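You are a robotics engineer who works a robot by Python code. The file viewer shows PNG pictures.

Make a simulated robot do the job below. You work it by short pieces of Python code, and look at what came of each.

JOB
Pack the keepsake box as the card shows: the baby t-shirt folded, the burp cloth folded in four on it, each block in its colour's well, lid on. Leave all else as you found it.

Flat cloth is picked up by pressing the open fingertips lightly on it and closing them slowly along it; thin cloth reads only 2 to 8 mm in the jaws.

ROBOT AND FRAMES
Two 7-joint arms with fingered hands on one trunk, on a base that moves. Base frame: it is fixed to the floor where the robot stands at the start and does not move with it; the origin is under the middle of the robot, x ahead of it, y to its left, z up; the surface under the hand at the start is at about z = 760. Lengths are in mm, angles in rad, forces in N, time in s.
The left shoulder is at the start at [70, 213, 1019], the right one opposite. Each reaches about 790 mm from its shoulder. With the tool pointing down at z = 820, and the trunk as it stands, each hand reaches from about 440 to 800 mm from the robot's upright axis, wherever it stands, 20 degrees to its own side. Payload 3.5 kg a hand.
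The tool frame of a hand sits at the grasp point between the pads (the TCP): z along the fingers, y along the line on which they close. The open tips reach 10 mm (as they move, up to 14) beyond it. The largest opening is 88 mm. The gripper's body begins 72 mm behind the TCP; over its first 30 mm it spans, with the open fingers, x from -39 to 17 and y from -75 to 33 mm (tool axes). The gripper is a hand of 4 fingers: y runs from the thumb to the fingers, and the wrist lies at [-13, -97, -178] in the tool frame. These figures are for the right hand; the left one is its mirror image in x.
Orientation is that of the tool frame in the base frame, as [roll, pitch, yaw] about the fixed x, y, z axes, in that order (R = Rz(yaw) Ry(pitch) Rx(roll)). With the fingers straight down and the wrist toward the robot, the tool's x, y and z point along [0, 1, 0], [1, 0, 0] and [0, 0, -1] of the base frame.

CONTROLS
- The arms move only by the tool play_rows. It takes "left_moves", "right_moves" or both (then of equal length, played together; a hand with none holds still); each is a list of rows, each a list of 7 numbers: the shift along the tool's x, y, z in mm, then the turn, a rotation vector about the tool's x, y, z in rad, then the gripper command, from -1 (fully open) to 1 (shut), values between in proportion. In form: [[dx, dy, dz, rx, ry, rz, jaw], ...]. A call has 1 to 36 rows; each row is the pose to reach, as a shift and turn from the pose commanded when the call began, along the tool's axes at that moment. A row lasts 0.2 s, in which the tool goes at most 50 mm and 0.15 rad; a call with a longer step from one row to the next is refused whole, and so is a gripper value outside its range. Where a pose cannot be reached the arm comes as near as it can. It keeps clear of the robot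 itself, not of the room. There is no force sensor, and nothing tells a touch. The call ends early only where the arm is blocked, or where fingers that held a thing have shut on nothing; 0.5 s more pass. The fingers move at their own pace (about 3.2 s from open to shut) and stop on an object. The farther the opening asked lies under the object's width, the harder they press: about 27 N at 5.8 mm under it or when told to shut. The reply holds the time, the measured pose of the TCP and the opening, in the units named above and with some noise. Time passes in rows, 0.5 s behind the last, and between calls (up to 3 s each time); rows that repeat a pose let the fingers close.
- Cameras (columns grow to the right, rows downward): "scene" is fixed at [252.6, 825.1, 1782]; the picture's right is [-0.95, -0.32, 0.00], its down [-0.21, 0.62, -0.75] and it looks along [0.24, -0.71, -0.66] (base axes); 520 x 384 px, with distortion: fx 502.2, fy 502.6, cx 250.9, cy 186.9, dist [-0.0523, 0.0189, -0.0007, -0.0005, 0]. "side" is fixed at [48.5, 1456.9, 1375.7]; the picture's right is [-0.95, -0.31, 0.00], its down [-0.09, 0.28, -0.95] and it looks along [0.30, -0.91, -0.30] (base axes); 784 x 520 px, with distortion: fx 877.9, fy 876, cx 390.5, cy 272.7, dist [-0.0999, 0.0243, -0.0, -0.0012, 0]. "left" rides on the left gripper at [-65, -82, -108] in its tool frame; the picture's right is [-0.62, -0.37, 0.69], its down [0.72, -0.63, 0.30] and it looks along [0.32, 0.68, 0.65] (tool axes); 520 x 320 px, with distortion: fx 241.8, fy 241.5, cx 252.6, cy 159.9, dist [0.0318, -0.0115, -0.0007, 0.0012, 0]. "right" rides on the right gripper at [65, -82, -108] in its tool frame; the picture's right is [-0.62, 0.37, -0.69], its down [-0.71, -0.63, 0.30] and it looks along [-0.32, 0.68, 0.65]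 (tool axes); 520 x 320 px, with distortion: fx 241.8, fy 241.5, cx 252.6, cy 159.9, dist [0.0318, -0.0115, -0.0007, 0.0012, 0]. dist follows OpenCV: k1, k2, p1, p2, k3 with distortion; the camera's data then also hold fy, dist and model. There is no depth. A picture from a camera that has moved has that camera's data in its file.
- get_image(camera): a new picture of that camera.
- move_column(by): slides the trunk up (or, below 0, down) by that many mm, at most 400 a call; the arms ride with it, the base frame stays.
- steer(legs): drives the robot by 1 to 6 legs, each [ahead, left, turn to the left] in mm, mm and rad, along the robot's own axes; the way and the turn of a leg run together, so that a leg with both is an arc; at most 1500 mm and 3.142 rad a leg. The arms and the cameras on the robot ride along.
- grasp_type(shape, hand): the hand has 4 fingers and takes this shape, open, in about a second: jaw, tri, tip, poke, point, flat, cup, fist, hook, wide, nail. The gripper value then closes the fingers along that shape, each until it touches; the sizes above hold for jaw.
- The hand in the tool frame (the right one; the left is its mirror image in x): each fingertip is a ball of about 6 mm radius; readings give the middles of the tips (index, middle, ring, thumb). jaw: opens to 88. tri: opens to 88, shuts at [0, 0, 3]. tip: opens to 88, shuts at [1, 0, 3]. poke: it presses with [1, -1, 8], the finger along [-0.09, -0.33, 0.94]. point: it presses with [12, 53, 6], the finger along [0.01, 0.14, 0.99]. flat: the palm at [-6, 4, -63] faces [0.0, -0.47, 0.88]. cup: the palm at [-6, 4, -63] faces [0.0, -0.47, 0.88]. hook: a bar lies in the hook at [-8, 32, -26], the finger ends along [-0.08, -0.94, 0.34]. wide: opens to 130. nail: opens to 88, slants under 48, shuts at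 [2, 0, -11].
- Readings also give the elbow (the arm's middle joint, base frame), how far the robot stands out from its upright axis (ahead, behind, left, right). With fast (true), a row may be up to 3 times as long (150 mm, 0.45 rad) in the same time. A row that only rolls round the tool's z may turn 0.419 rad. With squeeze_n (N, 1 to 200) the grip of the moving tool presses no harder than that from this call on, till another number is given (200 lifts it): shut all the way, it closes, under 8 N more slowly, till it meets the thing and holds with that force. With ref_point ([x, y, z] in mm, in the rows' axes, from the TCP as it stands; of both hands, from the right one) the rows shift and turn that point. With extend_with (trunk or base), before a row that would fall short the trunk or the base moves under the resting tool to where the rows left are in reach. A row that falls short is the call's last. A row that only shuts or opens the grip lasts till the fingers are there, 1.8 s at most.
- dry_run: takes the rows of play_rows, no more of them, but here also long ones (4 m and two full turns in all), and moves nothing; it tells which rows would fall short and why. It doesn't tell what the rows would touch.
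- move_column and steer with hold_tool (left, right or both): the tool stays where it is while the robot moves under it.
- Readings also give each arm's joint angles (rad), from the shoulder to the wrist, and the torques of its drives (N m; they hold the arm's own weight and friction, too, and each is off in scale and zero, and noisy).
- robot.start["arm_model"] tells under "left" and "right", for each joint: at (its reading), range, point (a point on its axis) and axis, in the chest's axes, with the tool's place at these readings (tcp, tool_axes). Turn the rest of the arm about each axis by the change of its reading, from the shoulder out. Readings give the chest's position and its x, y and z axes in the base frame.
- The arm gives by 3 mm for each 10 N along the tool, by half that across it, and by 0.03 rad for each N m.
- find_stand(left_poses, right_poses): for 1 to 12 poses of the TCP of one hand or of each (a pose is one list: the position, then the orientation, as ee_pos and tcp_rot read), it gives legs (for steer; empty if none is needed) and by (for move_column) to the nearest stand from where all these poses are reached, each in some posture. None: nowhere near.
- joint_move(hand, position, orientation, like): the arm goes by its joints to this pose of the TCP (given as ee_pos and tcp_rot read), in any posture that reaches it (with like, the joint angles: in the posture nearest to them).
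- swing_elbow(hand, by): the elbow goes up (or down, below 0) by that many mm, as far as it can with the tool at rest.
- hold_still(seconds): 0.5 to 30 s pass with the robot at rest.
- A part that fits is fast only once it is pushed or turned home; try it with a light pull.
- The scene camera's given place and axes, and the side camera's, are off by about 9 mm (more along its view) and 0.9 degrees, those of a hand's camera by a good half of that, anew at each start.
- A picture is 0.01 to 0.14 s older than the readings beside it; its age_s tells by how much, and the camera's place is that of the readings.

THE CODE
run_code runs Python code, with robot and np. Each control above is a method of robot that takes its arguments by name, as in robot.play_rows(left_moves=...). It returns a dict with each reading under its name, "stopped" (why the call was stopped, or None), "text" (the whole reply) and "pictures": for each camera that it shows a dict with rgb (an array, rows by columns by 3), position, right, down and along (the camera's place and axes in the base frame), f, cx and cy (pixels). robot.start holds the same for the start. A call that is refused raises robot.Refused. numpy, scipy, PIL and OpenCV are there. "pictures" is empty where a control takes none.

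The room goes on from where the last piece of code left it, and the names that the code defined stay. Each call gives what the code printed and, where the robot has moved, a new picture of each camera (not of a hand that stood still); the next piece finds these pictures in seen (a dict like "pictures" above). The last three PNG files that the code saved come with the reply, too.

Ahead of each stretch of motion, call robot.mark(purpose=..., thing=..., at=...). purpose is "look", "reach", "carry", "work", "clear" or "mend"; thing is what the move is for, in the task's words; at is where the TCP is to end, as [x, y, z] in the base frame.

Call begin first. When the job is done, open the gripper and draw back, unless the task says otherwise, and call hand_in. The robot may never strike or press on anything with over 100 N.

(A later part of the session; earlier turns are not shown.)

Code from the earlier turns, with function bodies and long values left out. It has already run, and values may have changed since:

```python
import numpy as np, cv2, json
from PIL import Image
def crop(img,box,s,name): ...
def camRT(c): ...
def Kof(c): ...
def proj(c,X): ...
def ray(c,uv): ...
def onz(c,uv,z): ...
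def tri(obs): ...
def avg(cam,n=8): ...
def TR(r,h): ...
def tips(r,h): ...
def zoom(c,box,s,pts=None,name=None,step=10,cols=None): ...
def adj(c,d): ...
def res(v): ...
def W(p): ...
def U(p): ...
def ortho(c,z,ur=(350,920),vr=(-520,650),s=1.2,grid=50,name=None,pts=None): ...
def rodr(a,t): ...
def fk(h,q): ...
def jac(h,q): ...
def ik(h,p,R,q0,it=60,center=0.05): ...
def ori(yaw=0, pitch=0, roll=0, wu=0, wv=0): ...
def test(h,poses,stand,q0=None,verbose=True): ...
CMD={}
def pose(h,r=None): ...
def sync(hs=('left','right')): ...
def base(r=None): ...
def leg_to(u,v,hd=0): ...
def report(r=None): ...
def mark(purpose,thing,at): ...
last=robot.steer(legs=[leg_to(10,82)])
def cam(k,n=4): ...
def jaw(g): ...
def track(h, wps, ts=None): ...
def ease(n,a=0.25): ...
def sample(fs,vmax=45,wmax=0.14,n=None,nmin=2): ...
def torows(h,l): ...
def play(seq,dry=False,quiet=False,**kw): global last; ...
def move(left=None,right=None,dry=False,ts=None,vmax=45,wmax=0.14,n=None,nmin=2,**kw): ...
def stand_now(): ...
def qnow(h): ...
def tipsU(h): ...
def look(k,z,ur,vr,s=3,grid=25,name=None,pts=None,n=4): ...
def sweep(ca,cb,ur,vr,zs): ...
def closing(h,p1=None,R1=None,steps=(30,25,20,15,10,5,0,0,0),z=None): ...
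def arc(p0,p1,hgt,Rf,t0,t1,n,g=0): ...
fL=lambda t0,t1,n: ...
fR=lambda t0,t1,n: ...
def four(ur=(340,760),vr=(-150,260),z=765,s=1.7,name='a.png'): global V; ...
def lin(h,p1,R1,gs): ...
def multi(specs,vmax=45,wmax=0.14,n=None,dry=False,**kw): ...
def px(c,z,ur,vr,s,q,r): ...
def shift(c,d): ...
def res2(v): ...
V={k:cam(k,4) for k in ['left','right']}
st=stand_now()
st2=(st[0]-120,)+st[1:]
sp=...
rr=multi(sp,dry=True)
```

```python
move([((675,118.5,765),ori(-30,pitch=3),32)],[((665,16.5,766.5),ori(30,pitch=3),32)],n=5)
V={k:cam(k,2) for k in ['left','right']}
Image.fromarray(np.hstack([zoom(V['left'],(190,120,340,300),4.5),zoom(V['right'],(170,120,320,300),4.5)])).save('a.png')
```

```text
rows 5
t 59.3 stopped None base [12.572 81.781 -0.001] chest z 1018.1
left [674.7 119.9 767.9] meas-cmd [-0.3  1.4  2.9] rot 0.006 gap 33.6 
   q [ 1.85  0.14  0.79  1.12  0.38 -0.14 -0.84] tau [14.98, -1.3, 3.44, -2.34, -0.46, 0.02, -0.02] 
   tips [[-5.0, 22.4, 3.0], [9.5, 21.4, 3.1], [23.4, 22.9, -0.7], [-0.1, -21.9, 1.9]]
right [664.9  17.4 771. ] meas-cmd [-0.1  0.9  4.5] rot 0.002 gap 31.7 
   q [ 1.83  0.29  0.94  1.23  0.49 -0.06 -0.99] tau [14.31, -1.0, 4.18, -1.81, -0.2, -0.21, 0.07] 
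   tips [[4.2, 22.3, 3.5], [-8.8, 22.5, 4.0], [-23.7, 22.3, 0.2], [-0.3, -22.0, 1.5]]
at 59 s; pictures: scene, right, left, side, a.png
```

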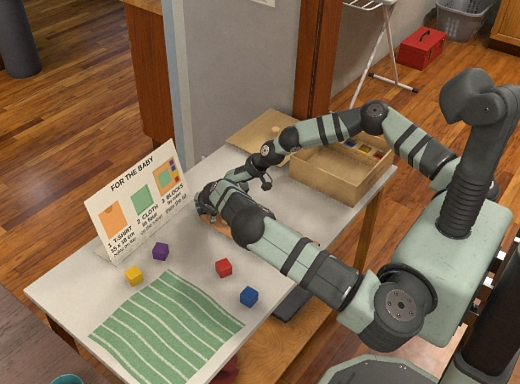

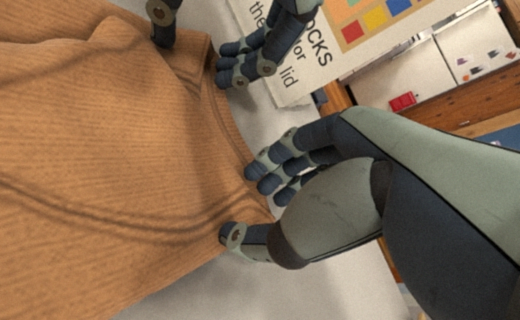

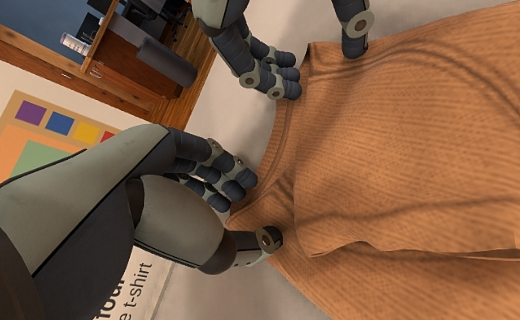

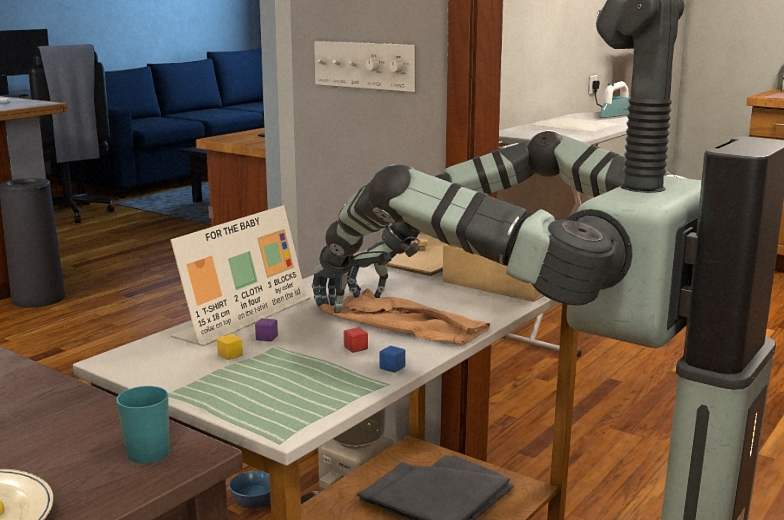

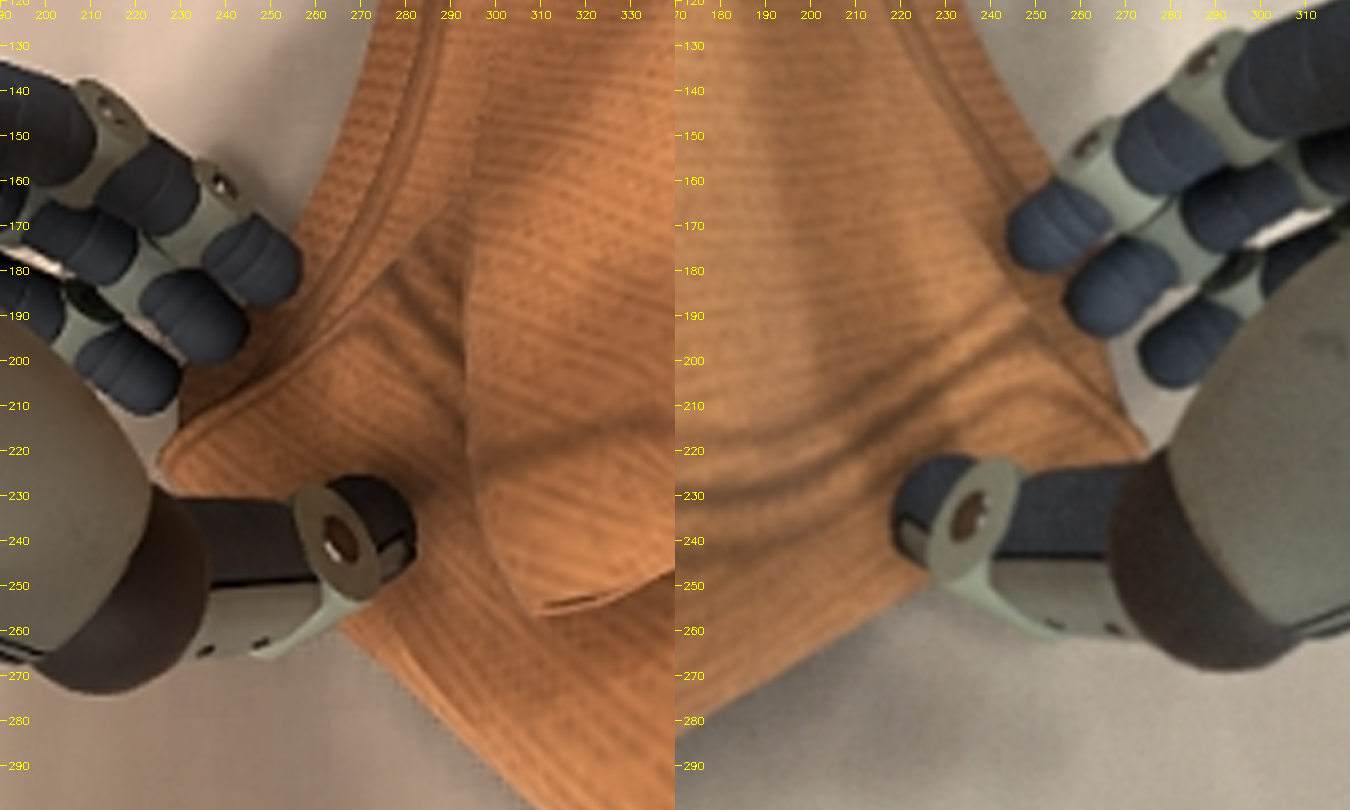

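```python
mark('work','baby t-shirt',(673,123,765))
gs=(32,27,22,17,12,7,0,0,0)
play({'left':closing('left',(672,123,765),ori(-30,pitch=1),gs,z=765),'right':closing('right',(662,12,767),ori(30,pitch=0),gs,z=767.5)})
V={k:cam(k,1) for k in ['left','right']}
Image.fromarray(np.hstack([zoom(V['left'],(200,20,400,300),3.4),zoom(V['right'],(120,20,320,300),3.4)])).save('a.png')
zoom(cam('side'),(275,250,515,380),5.5,None,'b.png')
```

```text
rows 9
t 63.2 stopped None base [12.572 81.781 -0.001] chest z 1017.7
left [671.6 124.1 765.8] meas-cmd [-0.4  1.1  0.8] rot 0.006 gap 3.9 
   q [ 1.86  0.13  0.78  1.12  0.41 -0.16 -0.83] tau [16.49, -0.66, 4.27, -2.79, -0.76, 0.18, -0.01] 
   tips [[-5.8, 10.6, 2.8], [7.1, 1.4, -0.1], [22.8, 4.4, 0.6], [-5.6, 1.2, -1.7]]
right [661.9  13.3 768.1] meas-cmd [-0.1  1.3  1.1] rot 0.005 gap 8.1 
   q [ 1.84  0.27  0.92  1.2   0.53 -0.11 -0.98] tau [16.83, -0.15, 4.74, -2.79, -0.35, 0.25, 0.02] 
   tips [[0.7, 10.2, 1.8], [-8.7, 8.1, 1.8], [-23.1, 4.3, 1.0], [0.5, -0.6, -1.1]]
at 63 s; pictures: scene, right, left, side, a.png, b.png
```

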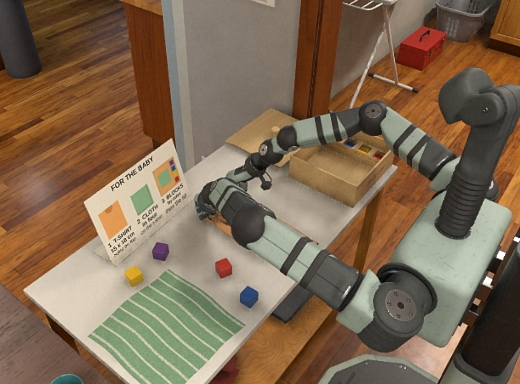

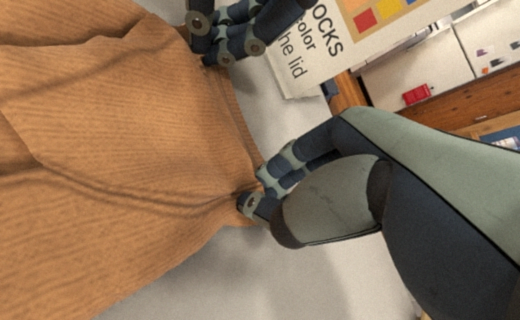

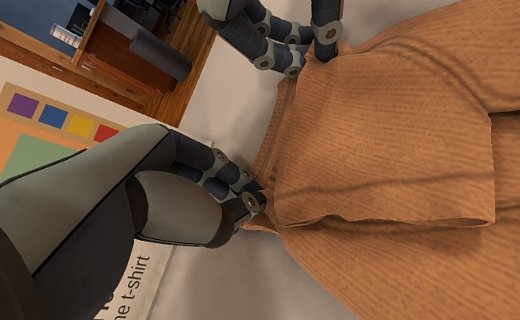

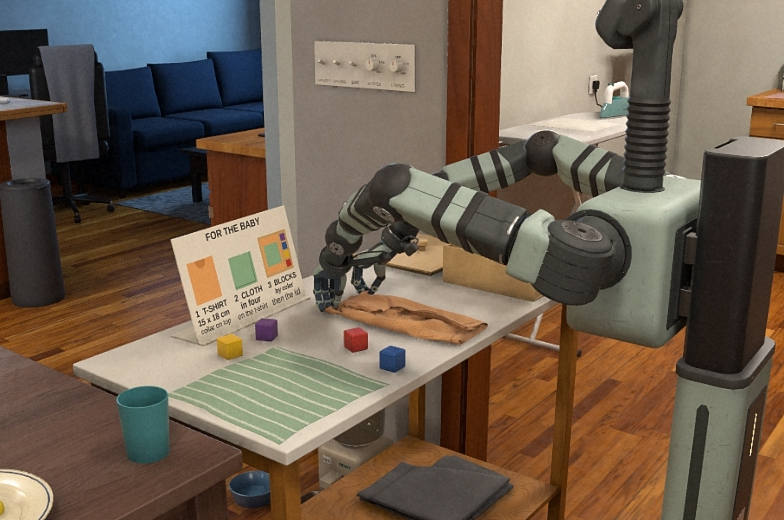

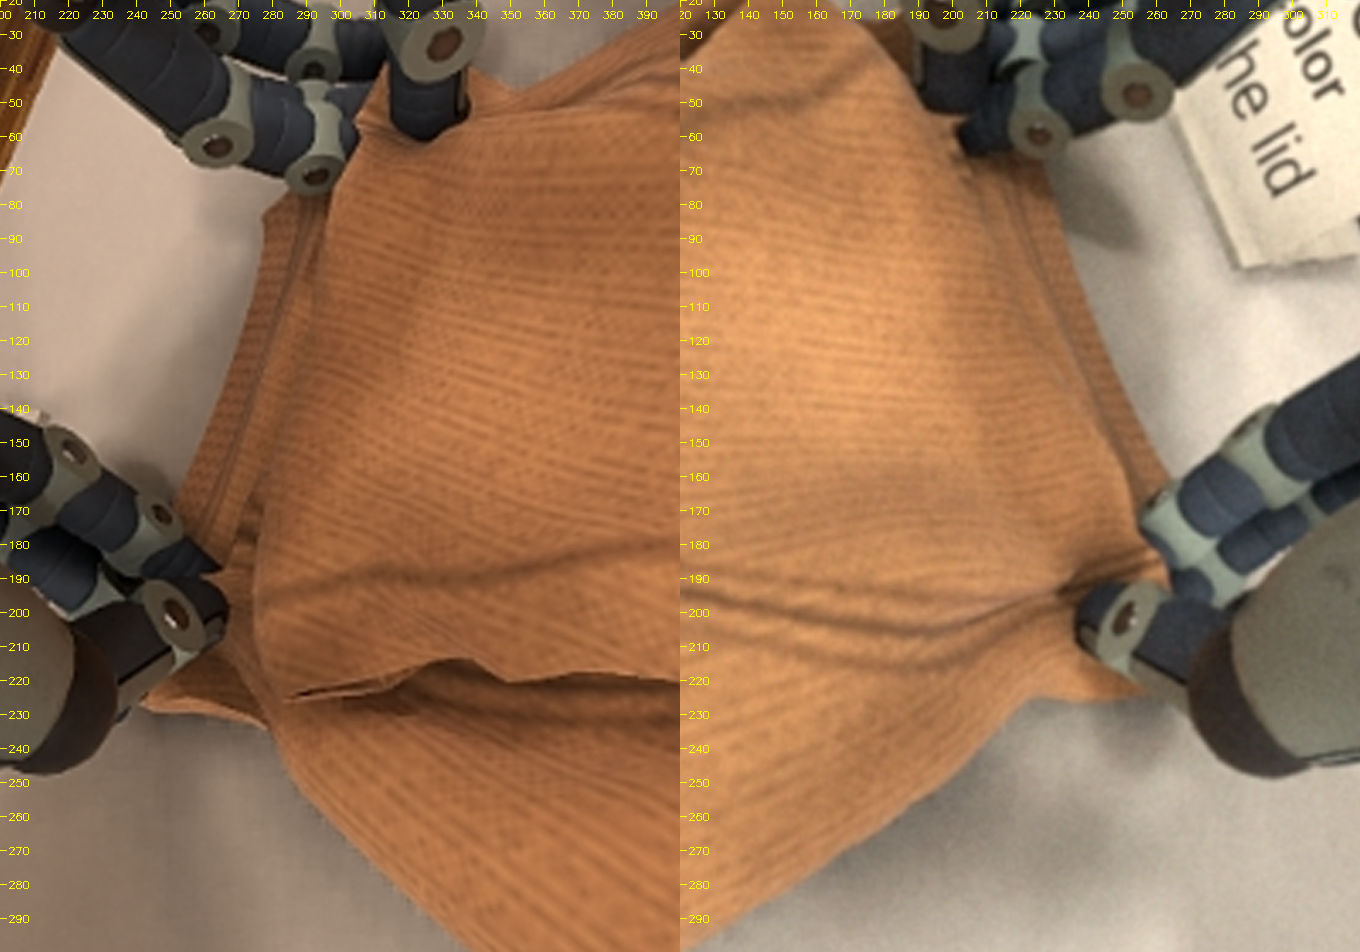

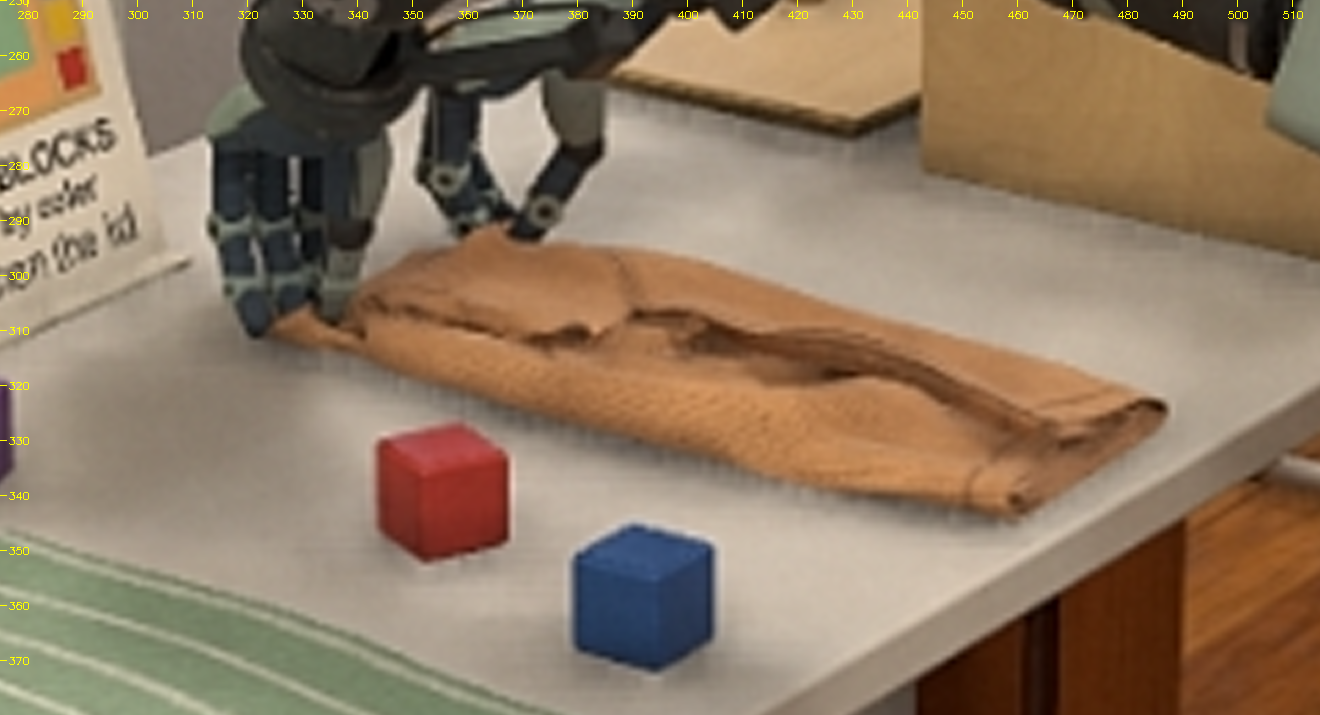

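```python
mark('work','baby t-shirt',(608,125,872))
move([((668,124,788),ori(-30,wv=-4),0),((648,125,830),ori(-30,wv=-12)),((608,125,872),ori(-30,wv=-24))],
     [((658,11,789),ori(30,wv=-4),0),((638,10,828),ori(30,wv=-12)),((598,10,868),ori(30,wv=-24))],ts=[.22,.56,1],n=9)
zoom(cam('side'),(275,200,515,380),5.5,None,'b.png')
```

```text
rows 9
t 65.7 stopped None base [12.572 81.781 -0.001] chest z 1019.1
left [607.  126.5 873.1] meas-cmd [-1.   1.5  1.1] rot 0.006 gap 2.1 
   q [ 2.2   0.35  0.82  1.85  0.43  0.48 -0.77] tau [13.36, -0.63, 4.82, -3.03, -0.81, 0.51, -0.06] 
   tips [[-5.3, 10.4, 3.7], [8.2, 1.6, -0.4], [23.2, 2.0, 0.7], [-5.0, 2.4, -1.1]]
right [597.   11.3 868.7] meas-cmd [-1.   1.3  0.7] rot 0.004 gap 7.8 
   q [ 2.11  0.55  0.96  1.92  0.52  0.52 -0.93] tau [14.93, -1.09, 6.55, -2.27, -0.66, 0.47, 0.08] 
   tips [[0.7, 10.2, 1.8], [-8.7, 8.1, 1.8], [-23.1, 4.3, 1.0], [0.5, -0.6, -1.1]]
at 66 s; pictures: scene, right, left, side, b.png
```

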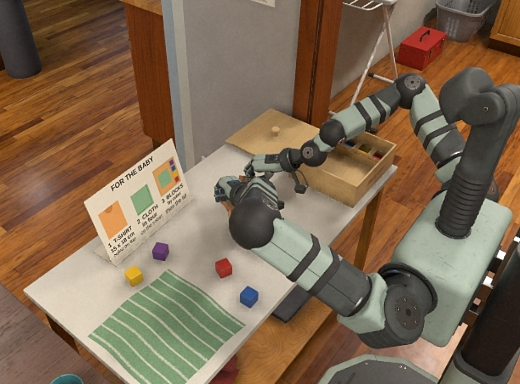

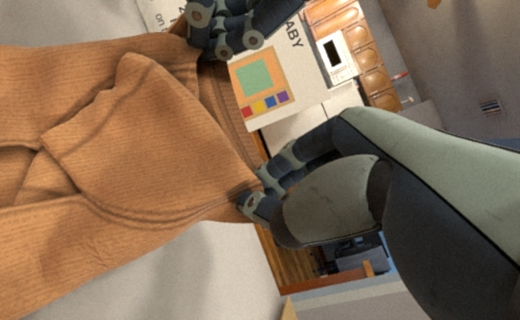

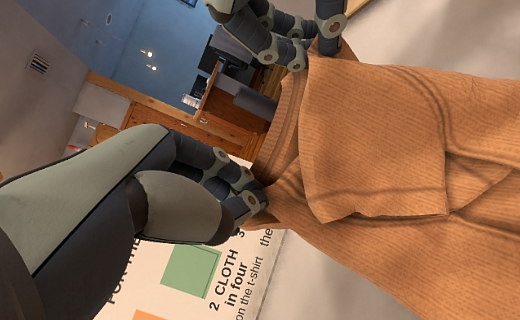

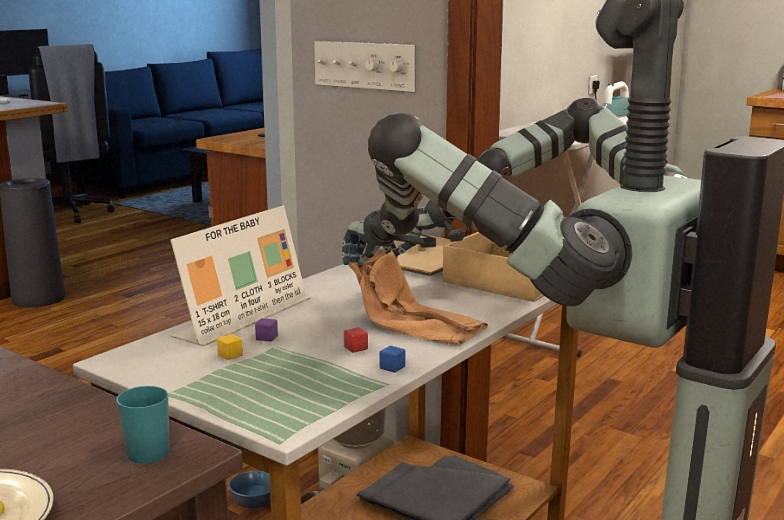

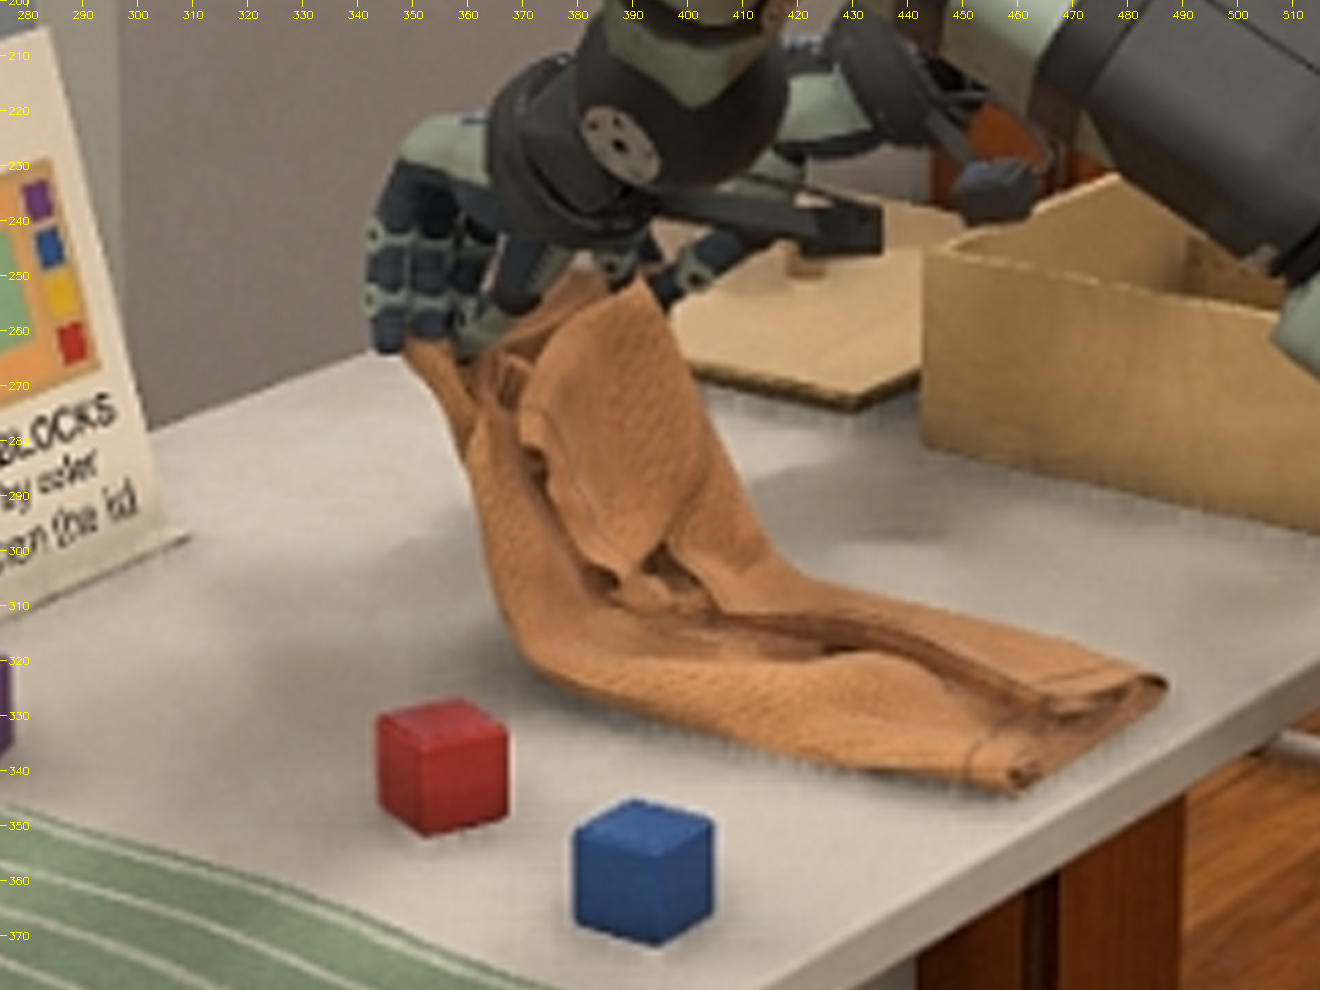

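```python
def ride(fn,**kw):
    global last
    off={h:(pose(h)[1].T@(CMD[h][0]-pose(h)[0]),pose(h)[1].T@CMD[h][1]) for h in CMD}
    last=fn(**kw)
    for h in CMD:
        p,R=pose(h); CMD[h]=(p+R@off[h][0],R@off[h][1])
    report()
    if last['stopped']: print(last['text'])
mark('work','baby t-shirt',(492,125,872))
ride(robot.steer,legs=[[-115.,0.,0.]])
zoom(cam('side'),(300,200,540,380),5.5,None,'b.png')
```

```text
t 67.5 stopped None base [-108.49    85.038    0.002] chest z 1018.8
left [490.4 126.2 874.1] meas-cmd [-1.   1.5  1.1] rot 0.006 gap 2.1 
   q [ 2.2   0.35  0.82  1.85  0.43  0.48 -0.77] tau [13.18, -1.06, 4.89, -3.03, -0.78, 0.43, -0.08] 
   tips [[-5.3, 10.4, 3.7], [8.2, 1.6, -0.4], [23.2, 2.0, 0.7], [-5.0, 2.4, -1.1]]
right [480.4  10.8 870.2] meas-cmd [-1.   1.3  0.7] rot 0.004 gap 7.8 
   q [ 2.11  0.55  0.96  1.93  0.52  0.53 -0.93] tau [13.77, -1.14, 6.1, -2.76, -0.81, 0.45, 0.03] 
   tips [[0.7, 10.2, 1.8], [-8.7, 8.1, 1.8], [-23.1, 4.3, 1.0], [0.5, -0.6, -1.1]]
at 68 s; pictures: scene, right, left, side, b.png
```

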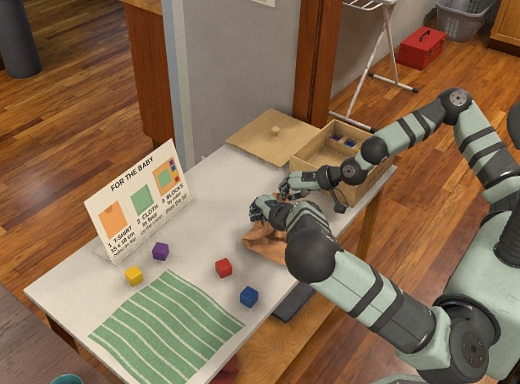

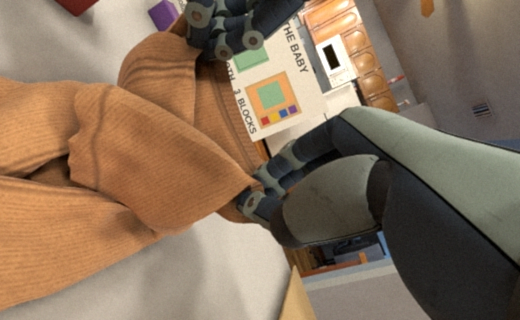

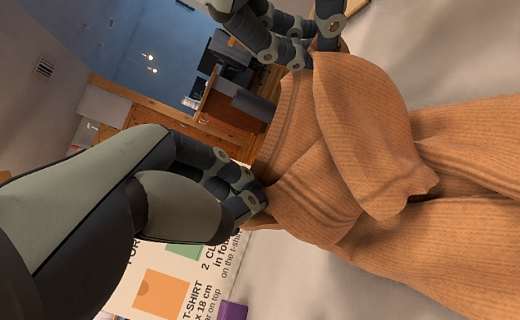

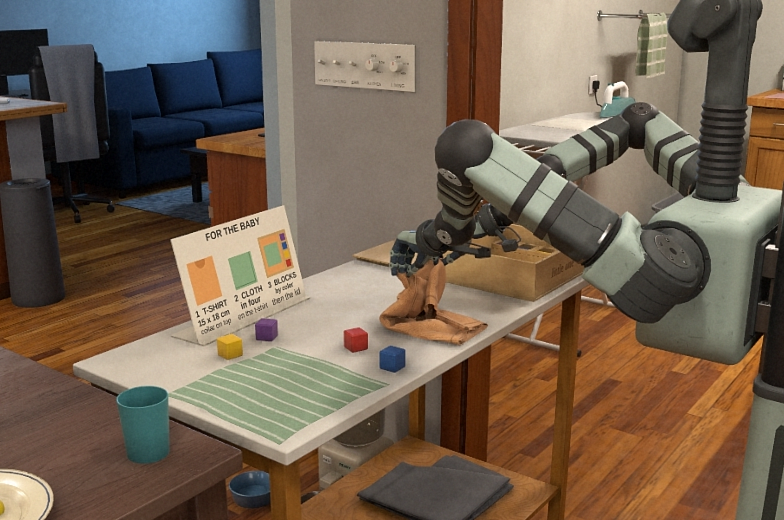

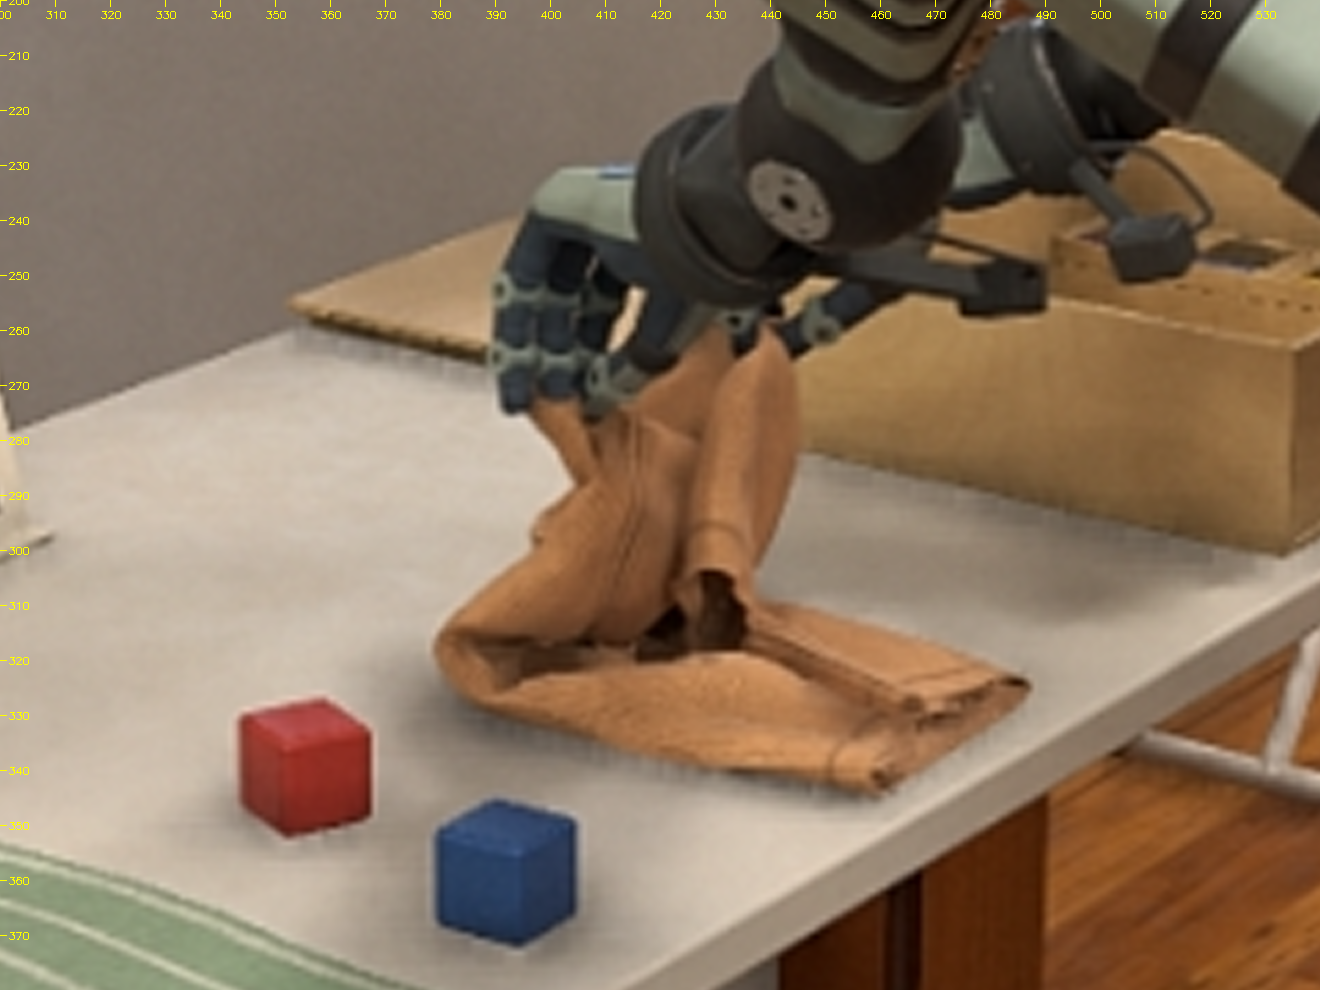

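```python
mark('work','baby t-shirt',(418,127,799))
Lw=[((452,126,848),ori(-30,wv=-31),0),((419,128,799),ori(-30,wv=-37))]
Rw=[((442,9,846),ori(30,wv=-31),0),((410,8,799),ori(30,wv=-37))]
rr=move(Lw,Rw,ts=[.5,1],n=8,dry=True)
if 'every row' in rr['text']:
    move(Lw,Rw,ts=[.5,1],n=8)
    four((330,620),(-70,220),770,2.3)
    zoom(V['side'],(340,250,540,370),6.5,None,'b.png')
```

```text
every row is in reach
left fingertips at the last pose, as now bent (base frame): [[443.0, -23.0, 800.0], [444.0, -7.0, 802.0], [455.0, 3.0, 807.0], [436.0, -16.0, 799.0]]
right fingertips at the last pose, as now bent (base frame): [[401.0, -119.0, 802.0], [400.0, -129.0, 804.0], [399.0, -142.0, 808.0], [390.0, -122.0, 799.0]]
rows 8
t 70.1 stopped None base [-108.585   85.006    0.002] chest z 1019.0
left [418.9 128.8 798.7] meas-cmd [-0.1  0.8 -0.3] rot 0.006 gap 2.1 
   q [ 2.07  0.26  0.54  2.16 -0.08  1.16 -1.03] tau [12.68, -0.66, 3.45, -0.72, -0.79, 0.51, -0.05] 
   tips [[-5.3, 10.4, 3.7], [8.2, 1.6, -0.4], [23.2, 2.0, 0.7], [-5.0, 2.4, -1.1]]
right [409.7   9.3 799.6] meas-cmd [-0.3  1.3  0.6] rot 0.006 gap 7.8 
   q [ 1.94  0.54  0.59  2.23 -0.4   1.12 -1.58] tau [13.36, -1.34, 4.97, -0.13, -1.08, 0.23, 0.03] 
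   tips [[0.7, 10.2, 1.8], [-8.7, 8.1, 1.8], [-23.1, 4.3, 1.0], [0.5, -0.6, -1.1]]
at 70 s; pictures: scene, right, left, side, a.png, b.png
```

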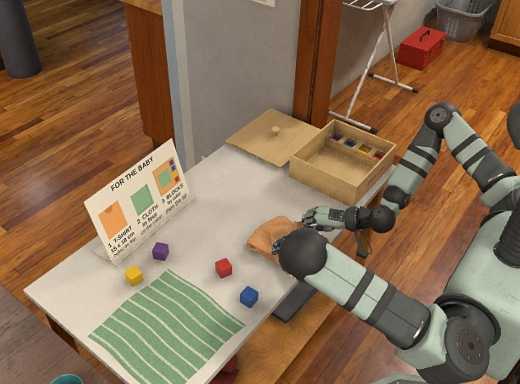

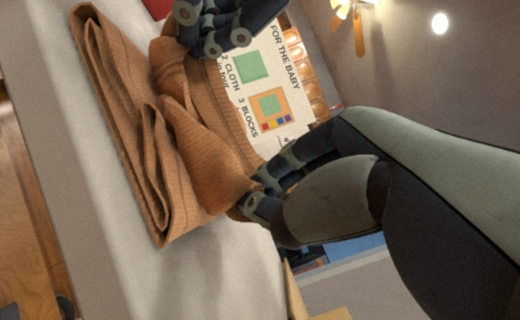

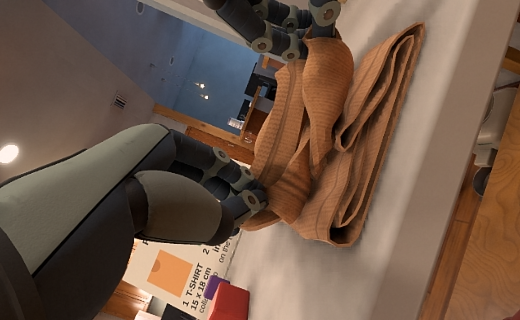

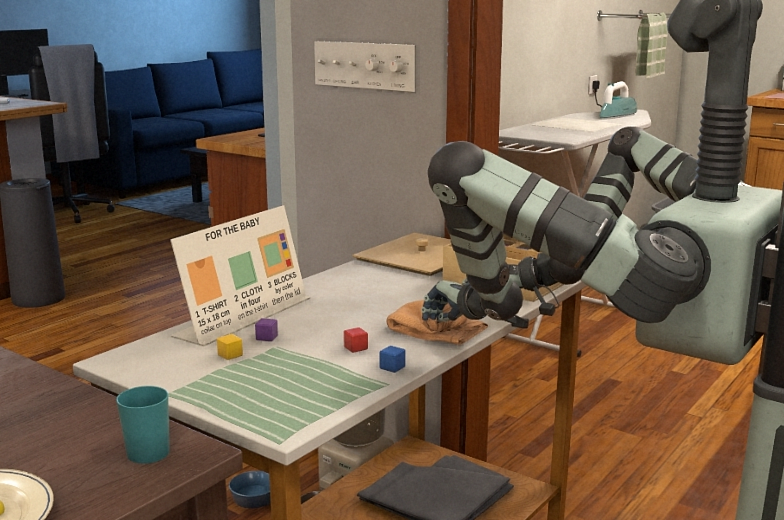

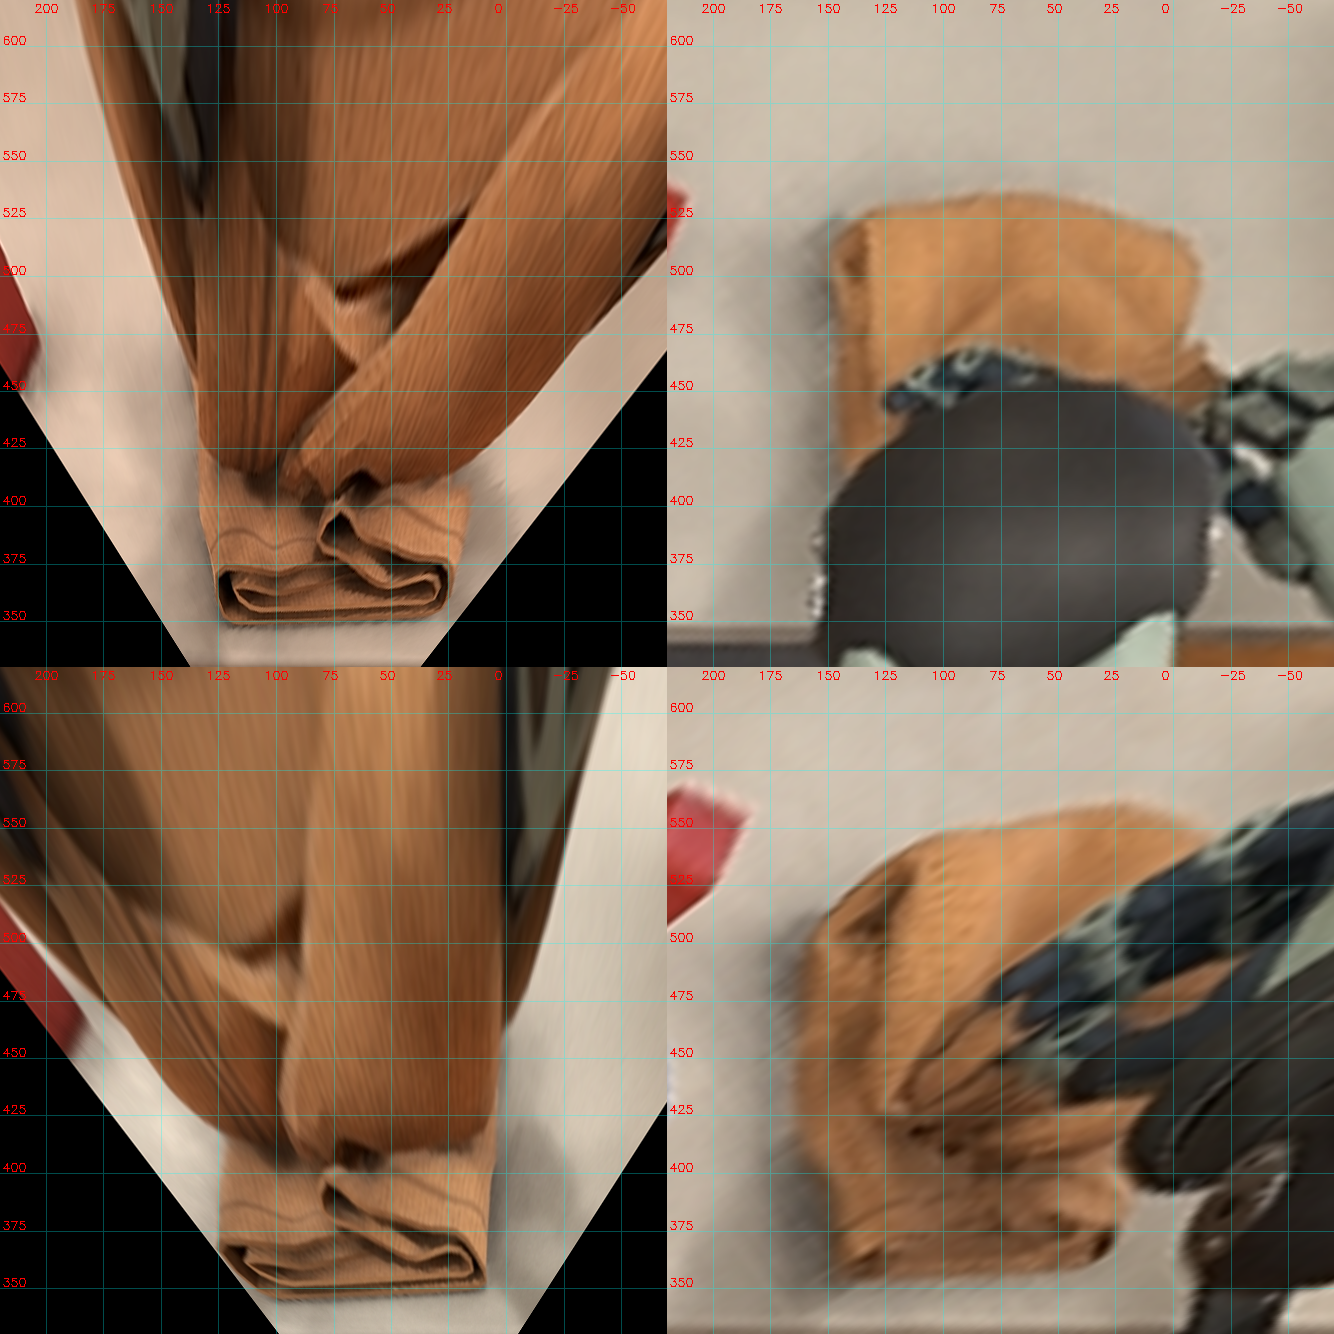

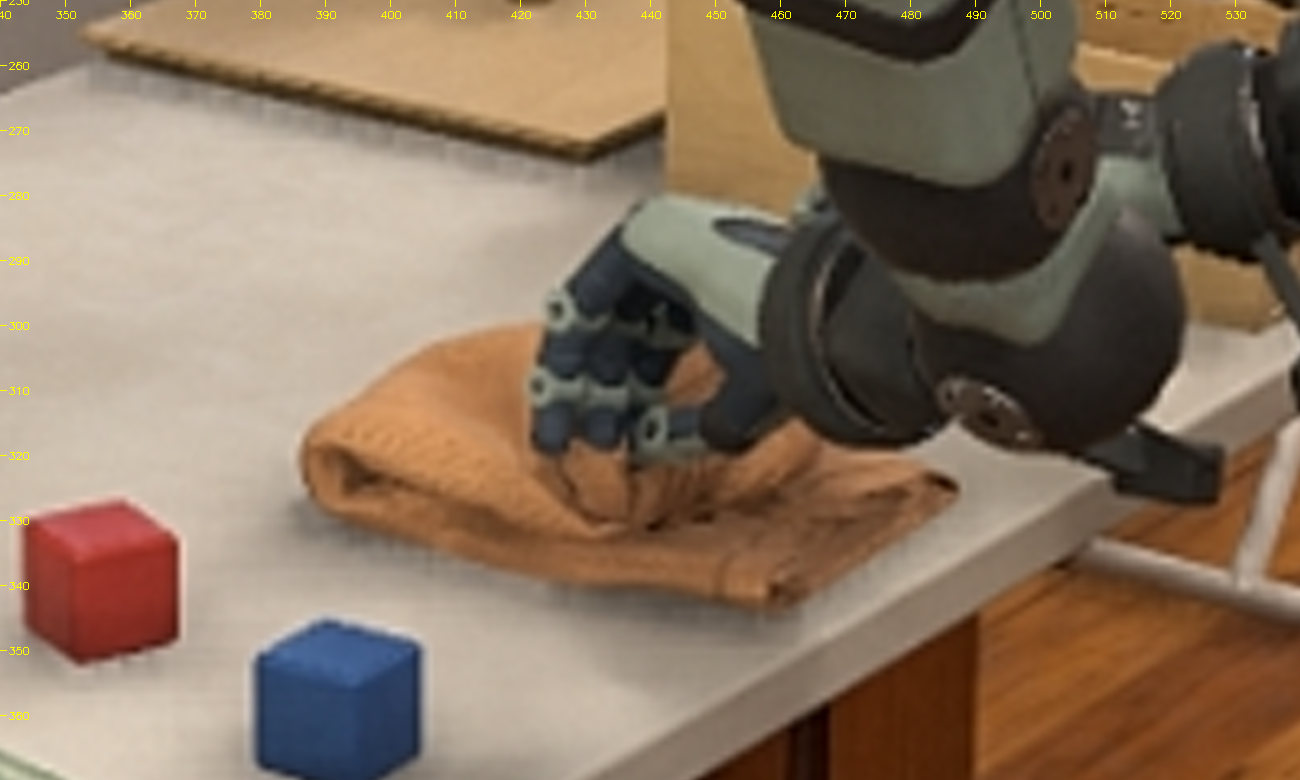

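```python
def onv(c,uv,v):
    p,d=ray(c,uv);p=U(p);d=U(d);return p+d*(v-p[1])/d[1]
sd=cam('side',12)
path=[((459,341),124),((435,338.5),140),((415,335.5),143),((396,329.5),143),((389.5,325),143),((389.5,319.5),143),((395,318),142),((410,323.5),141),((422,330),140),((430,331),138),((426,325),137),((423.5,320),136)]
Q=np.array([onv(sd,a,v) for a,v in path]);print(Q.round())
print(np.cumsum(np.linalg.norm(np.diff(Q[:,[0,2]],axis=0),axis=1)).round())
print('apex',onv(sd,(386.3,322),143))
sc=cam('scene',12)
zoom(sc,(235,200,325,275),13,None,'a.png')
print(tri([(sd,(387.5,318)),(sc,proj(sc,W([526,133,770])))]),)
for z in (775,780,785): print(z,U(onz(sc,proj(sc,W([537,70,770])),z)))
```

```text
[[369. 124. 766.]
 [411. 140. 766.]
 [455. 143. 762.]
 [499. 143. 764.]
 [514. 143. 770.]
 [514. 143. 781.]
 [502. 142. 787.]
 [468. 141. 783.]
 [441. 140. 776.]
 [424. 138. 777.]
 [434. 137. 786.]
 [441. 136. 795.]]
[ 42.  86. 130. 146. 157. 171. 205. 233. 250. 263. 274.]
apex [521.765 143.    774.221]
(array([537.419, -30.627, 782.838]), [np.float64(0.19578712450555905), np.float64(0.1957871245056751)])
775 [534.203  73.923 775.   ]
780 [531.406  77.845 780.   ]
785 [528.61   81.768 785.   ]
at 70 s; pictures: a.png
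```

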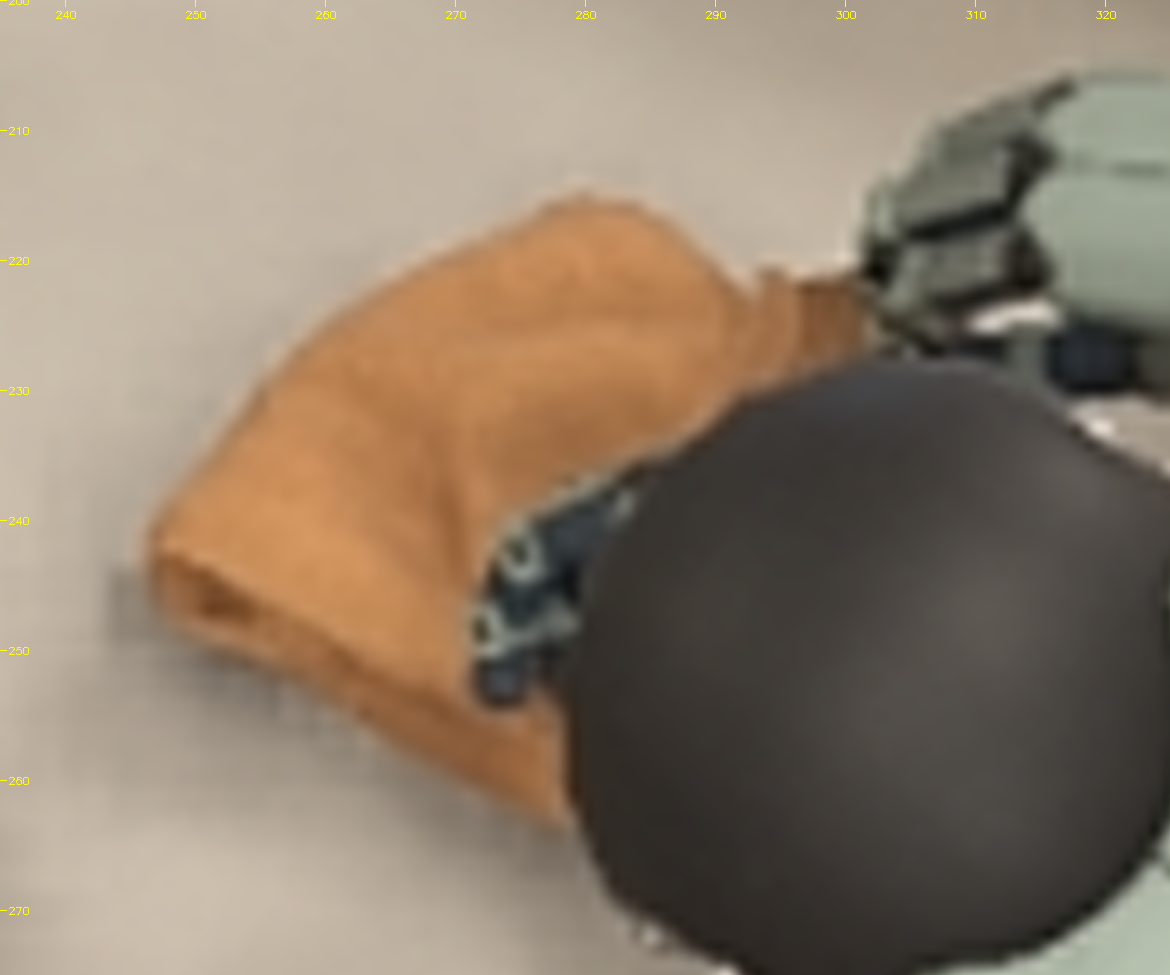

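```python
mark('clear','baby t-shirt',(430,126,830))
def rel(h,v,sg):
    return [((417 if h=='left' else 408,v,799),ori(sg*30,wv=-35),13),((413 if h=='left' else 404,v,800),ori(sg*30,wv=-31),13),((408 if h=='left' else 399,v,802),ori(sg*30,wv=-26),19),
            ((403 if h=='left' else 394,v,805),ori(sg*30,wv=-20),25),((400 if h=='left' else 392,v,812),ori(sg*30,wv=-13),31),((404 if h=='left' else 397,v,824),ori(sg*30,wv=-6),37),((415 if h=='left' else 410,v,832),ori(sg*30,wv=1),43),((425 if h=='left' else 422,v,834),ori(sg*30,wv=7),48)]
sq={'left':rel('left',128,-1),'right':rel('right',8,1)}
rr=play(sq,dry=True)
if 'every row' in rr['text']:
    play(sq); four((310,600),(-70,220),780,2.3); zoom(V['side'],(340,250,540,370),6.5,None,'b.png')
```

```text
every row is in reach
left fingertips at the last pose, as now bent (base frame): [[447.0, -24.0, 829.0], [451.0, -9.0, 833.0], [463.0, 0.0, 832.0], [442.0, -18.0, 835.0]]
right fingertips at the last pose, as now bent (base frame): [[412.0, -123.0, 831.0], [412.0, -133.0, 831.0], [412.0, -147.0, 831.0], [402.0, -126.0, 835.0]]
rows 8
t 72.1 stopped None base [-108.585   85.006    0.002] chest z 1019.7
left [425.  129.1 833.6] meas-cmd [ 0.   1.1 -0.4] rot 0.003 gap 41.4 
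   q [ 2.14  0.37  0.95  1.74  0.68 -0.08 -0.65] tau [14.61, -0.52, 5.33, -2.43, -0.7, 0.31, 0.06] 
   tips [[-5.0, 27.5, 3.4], [8.9, 27.9, 3.4], [23.0, 28.4, 0.2], [-0.5, -28.9, 1.8]]
right [422.    9.3 834.2] meas-cmd [-0.   1.3  0.2] rot 0.007 gap 41.4 
   q [ 2.09  0.49  1.04  1.77  0.78 -0.06 -0.74] tau [15.39, -0.14, 6.16, -2.2, -0.64, 0.35, 0.09] 
   tips [[5.5, 27.8, 3.6], [-9.1, 28.2, 2.7], [-23.0, 29.9, -0.4], [0.5, -28.2, 2.7]]
at 73 s; pictures: scene, right, left, side, a.png, b.png
```

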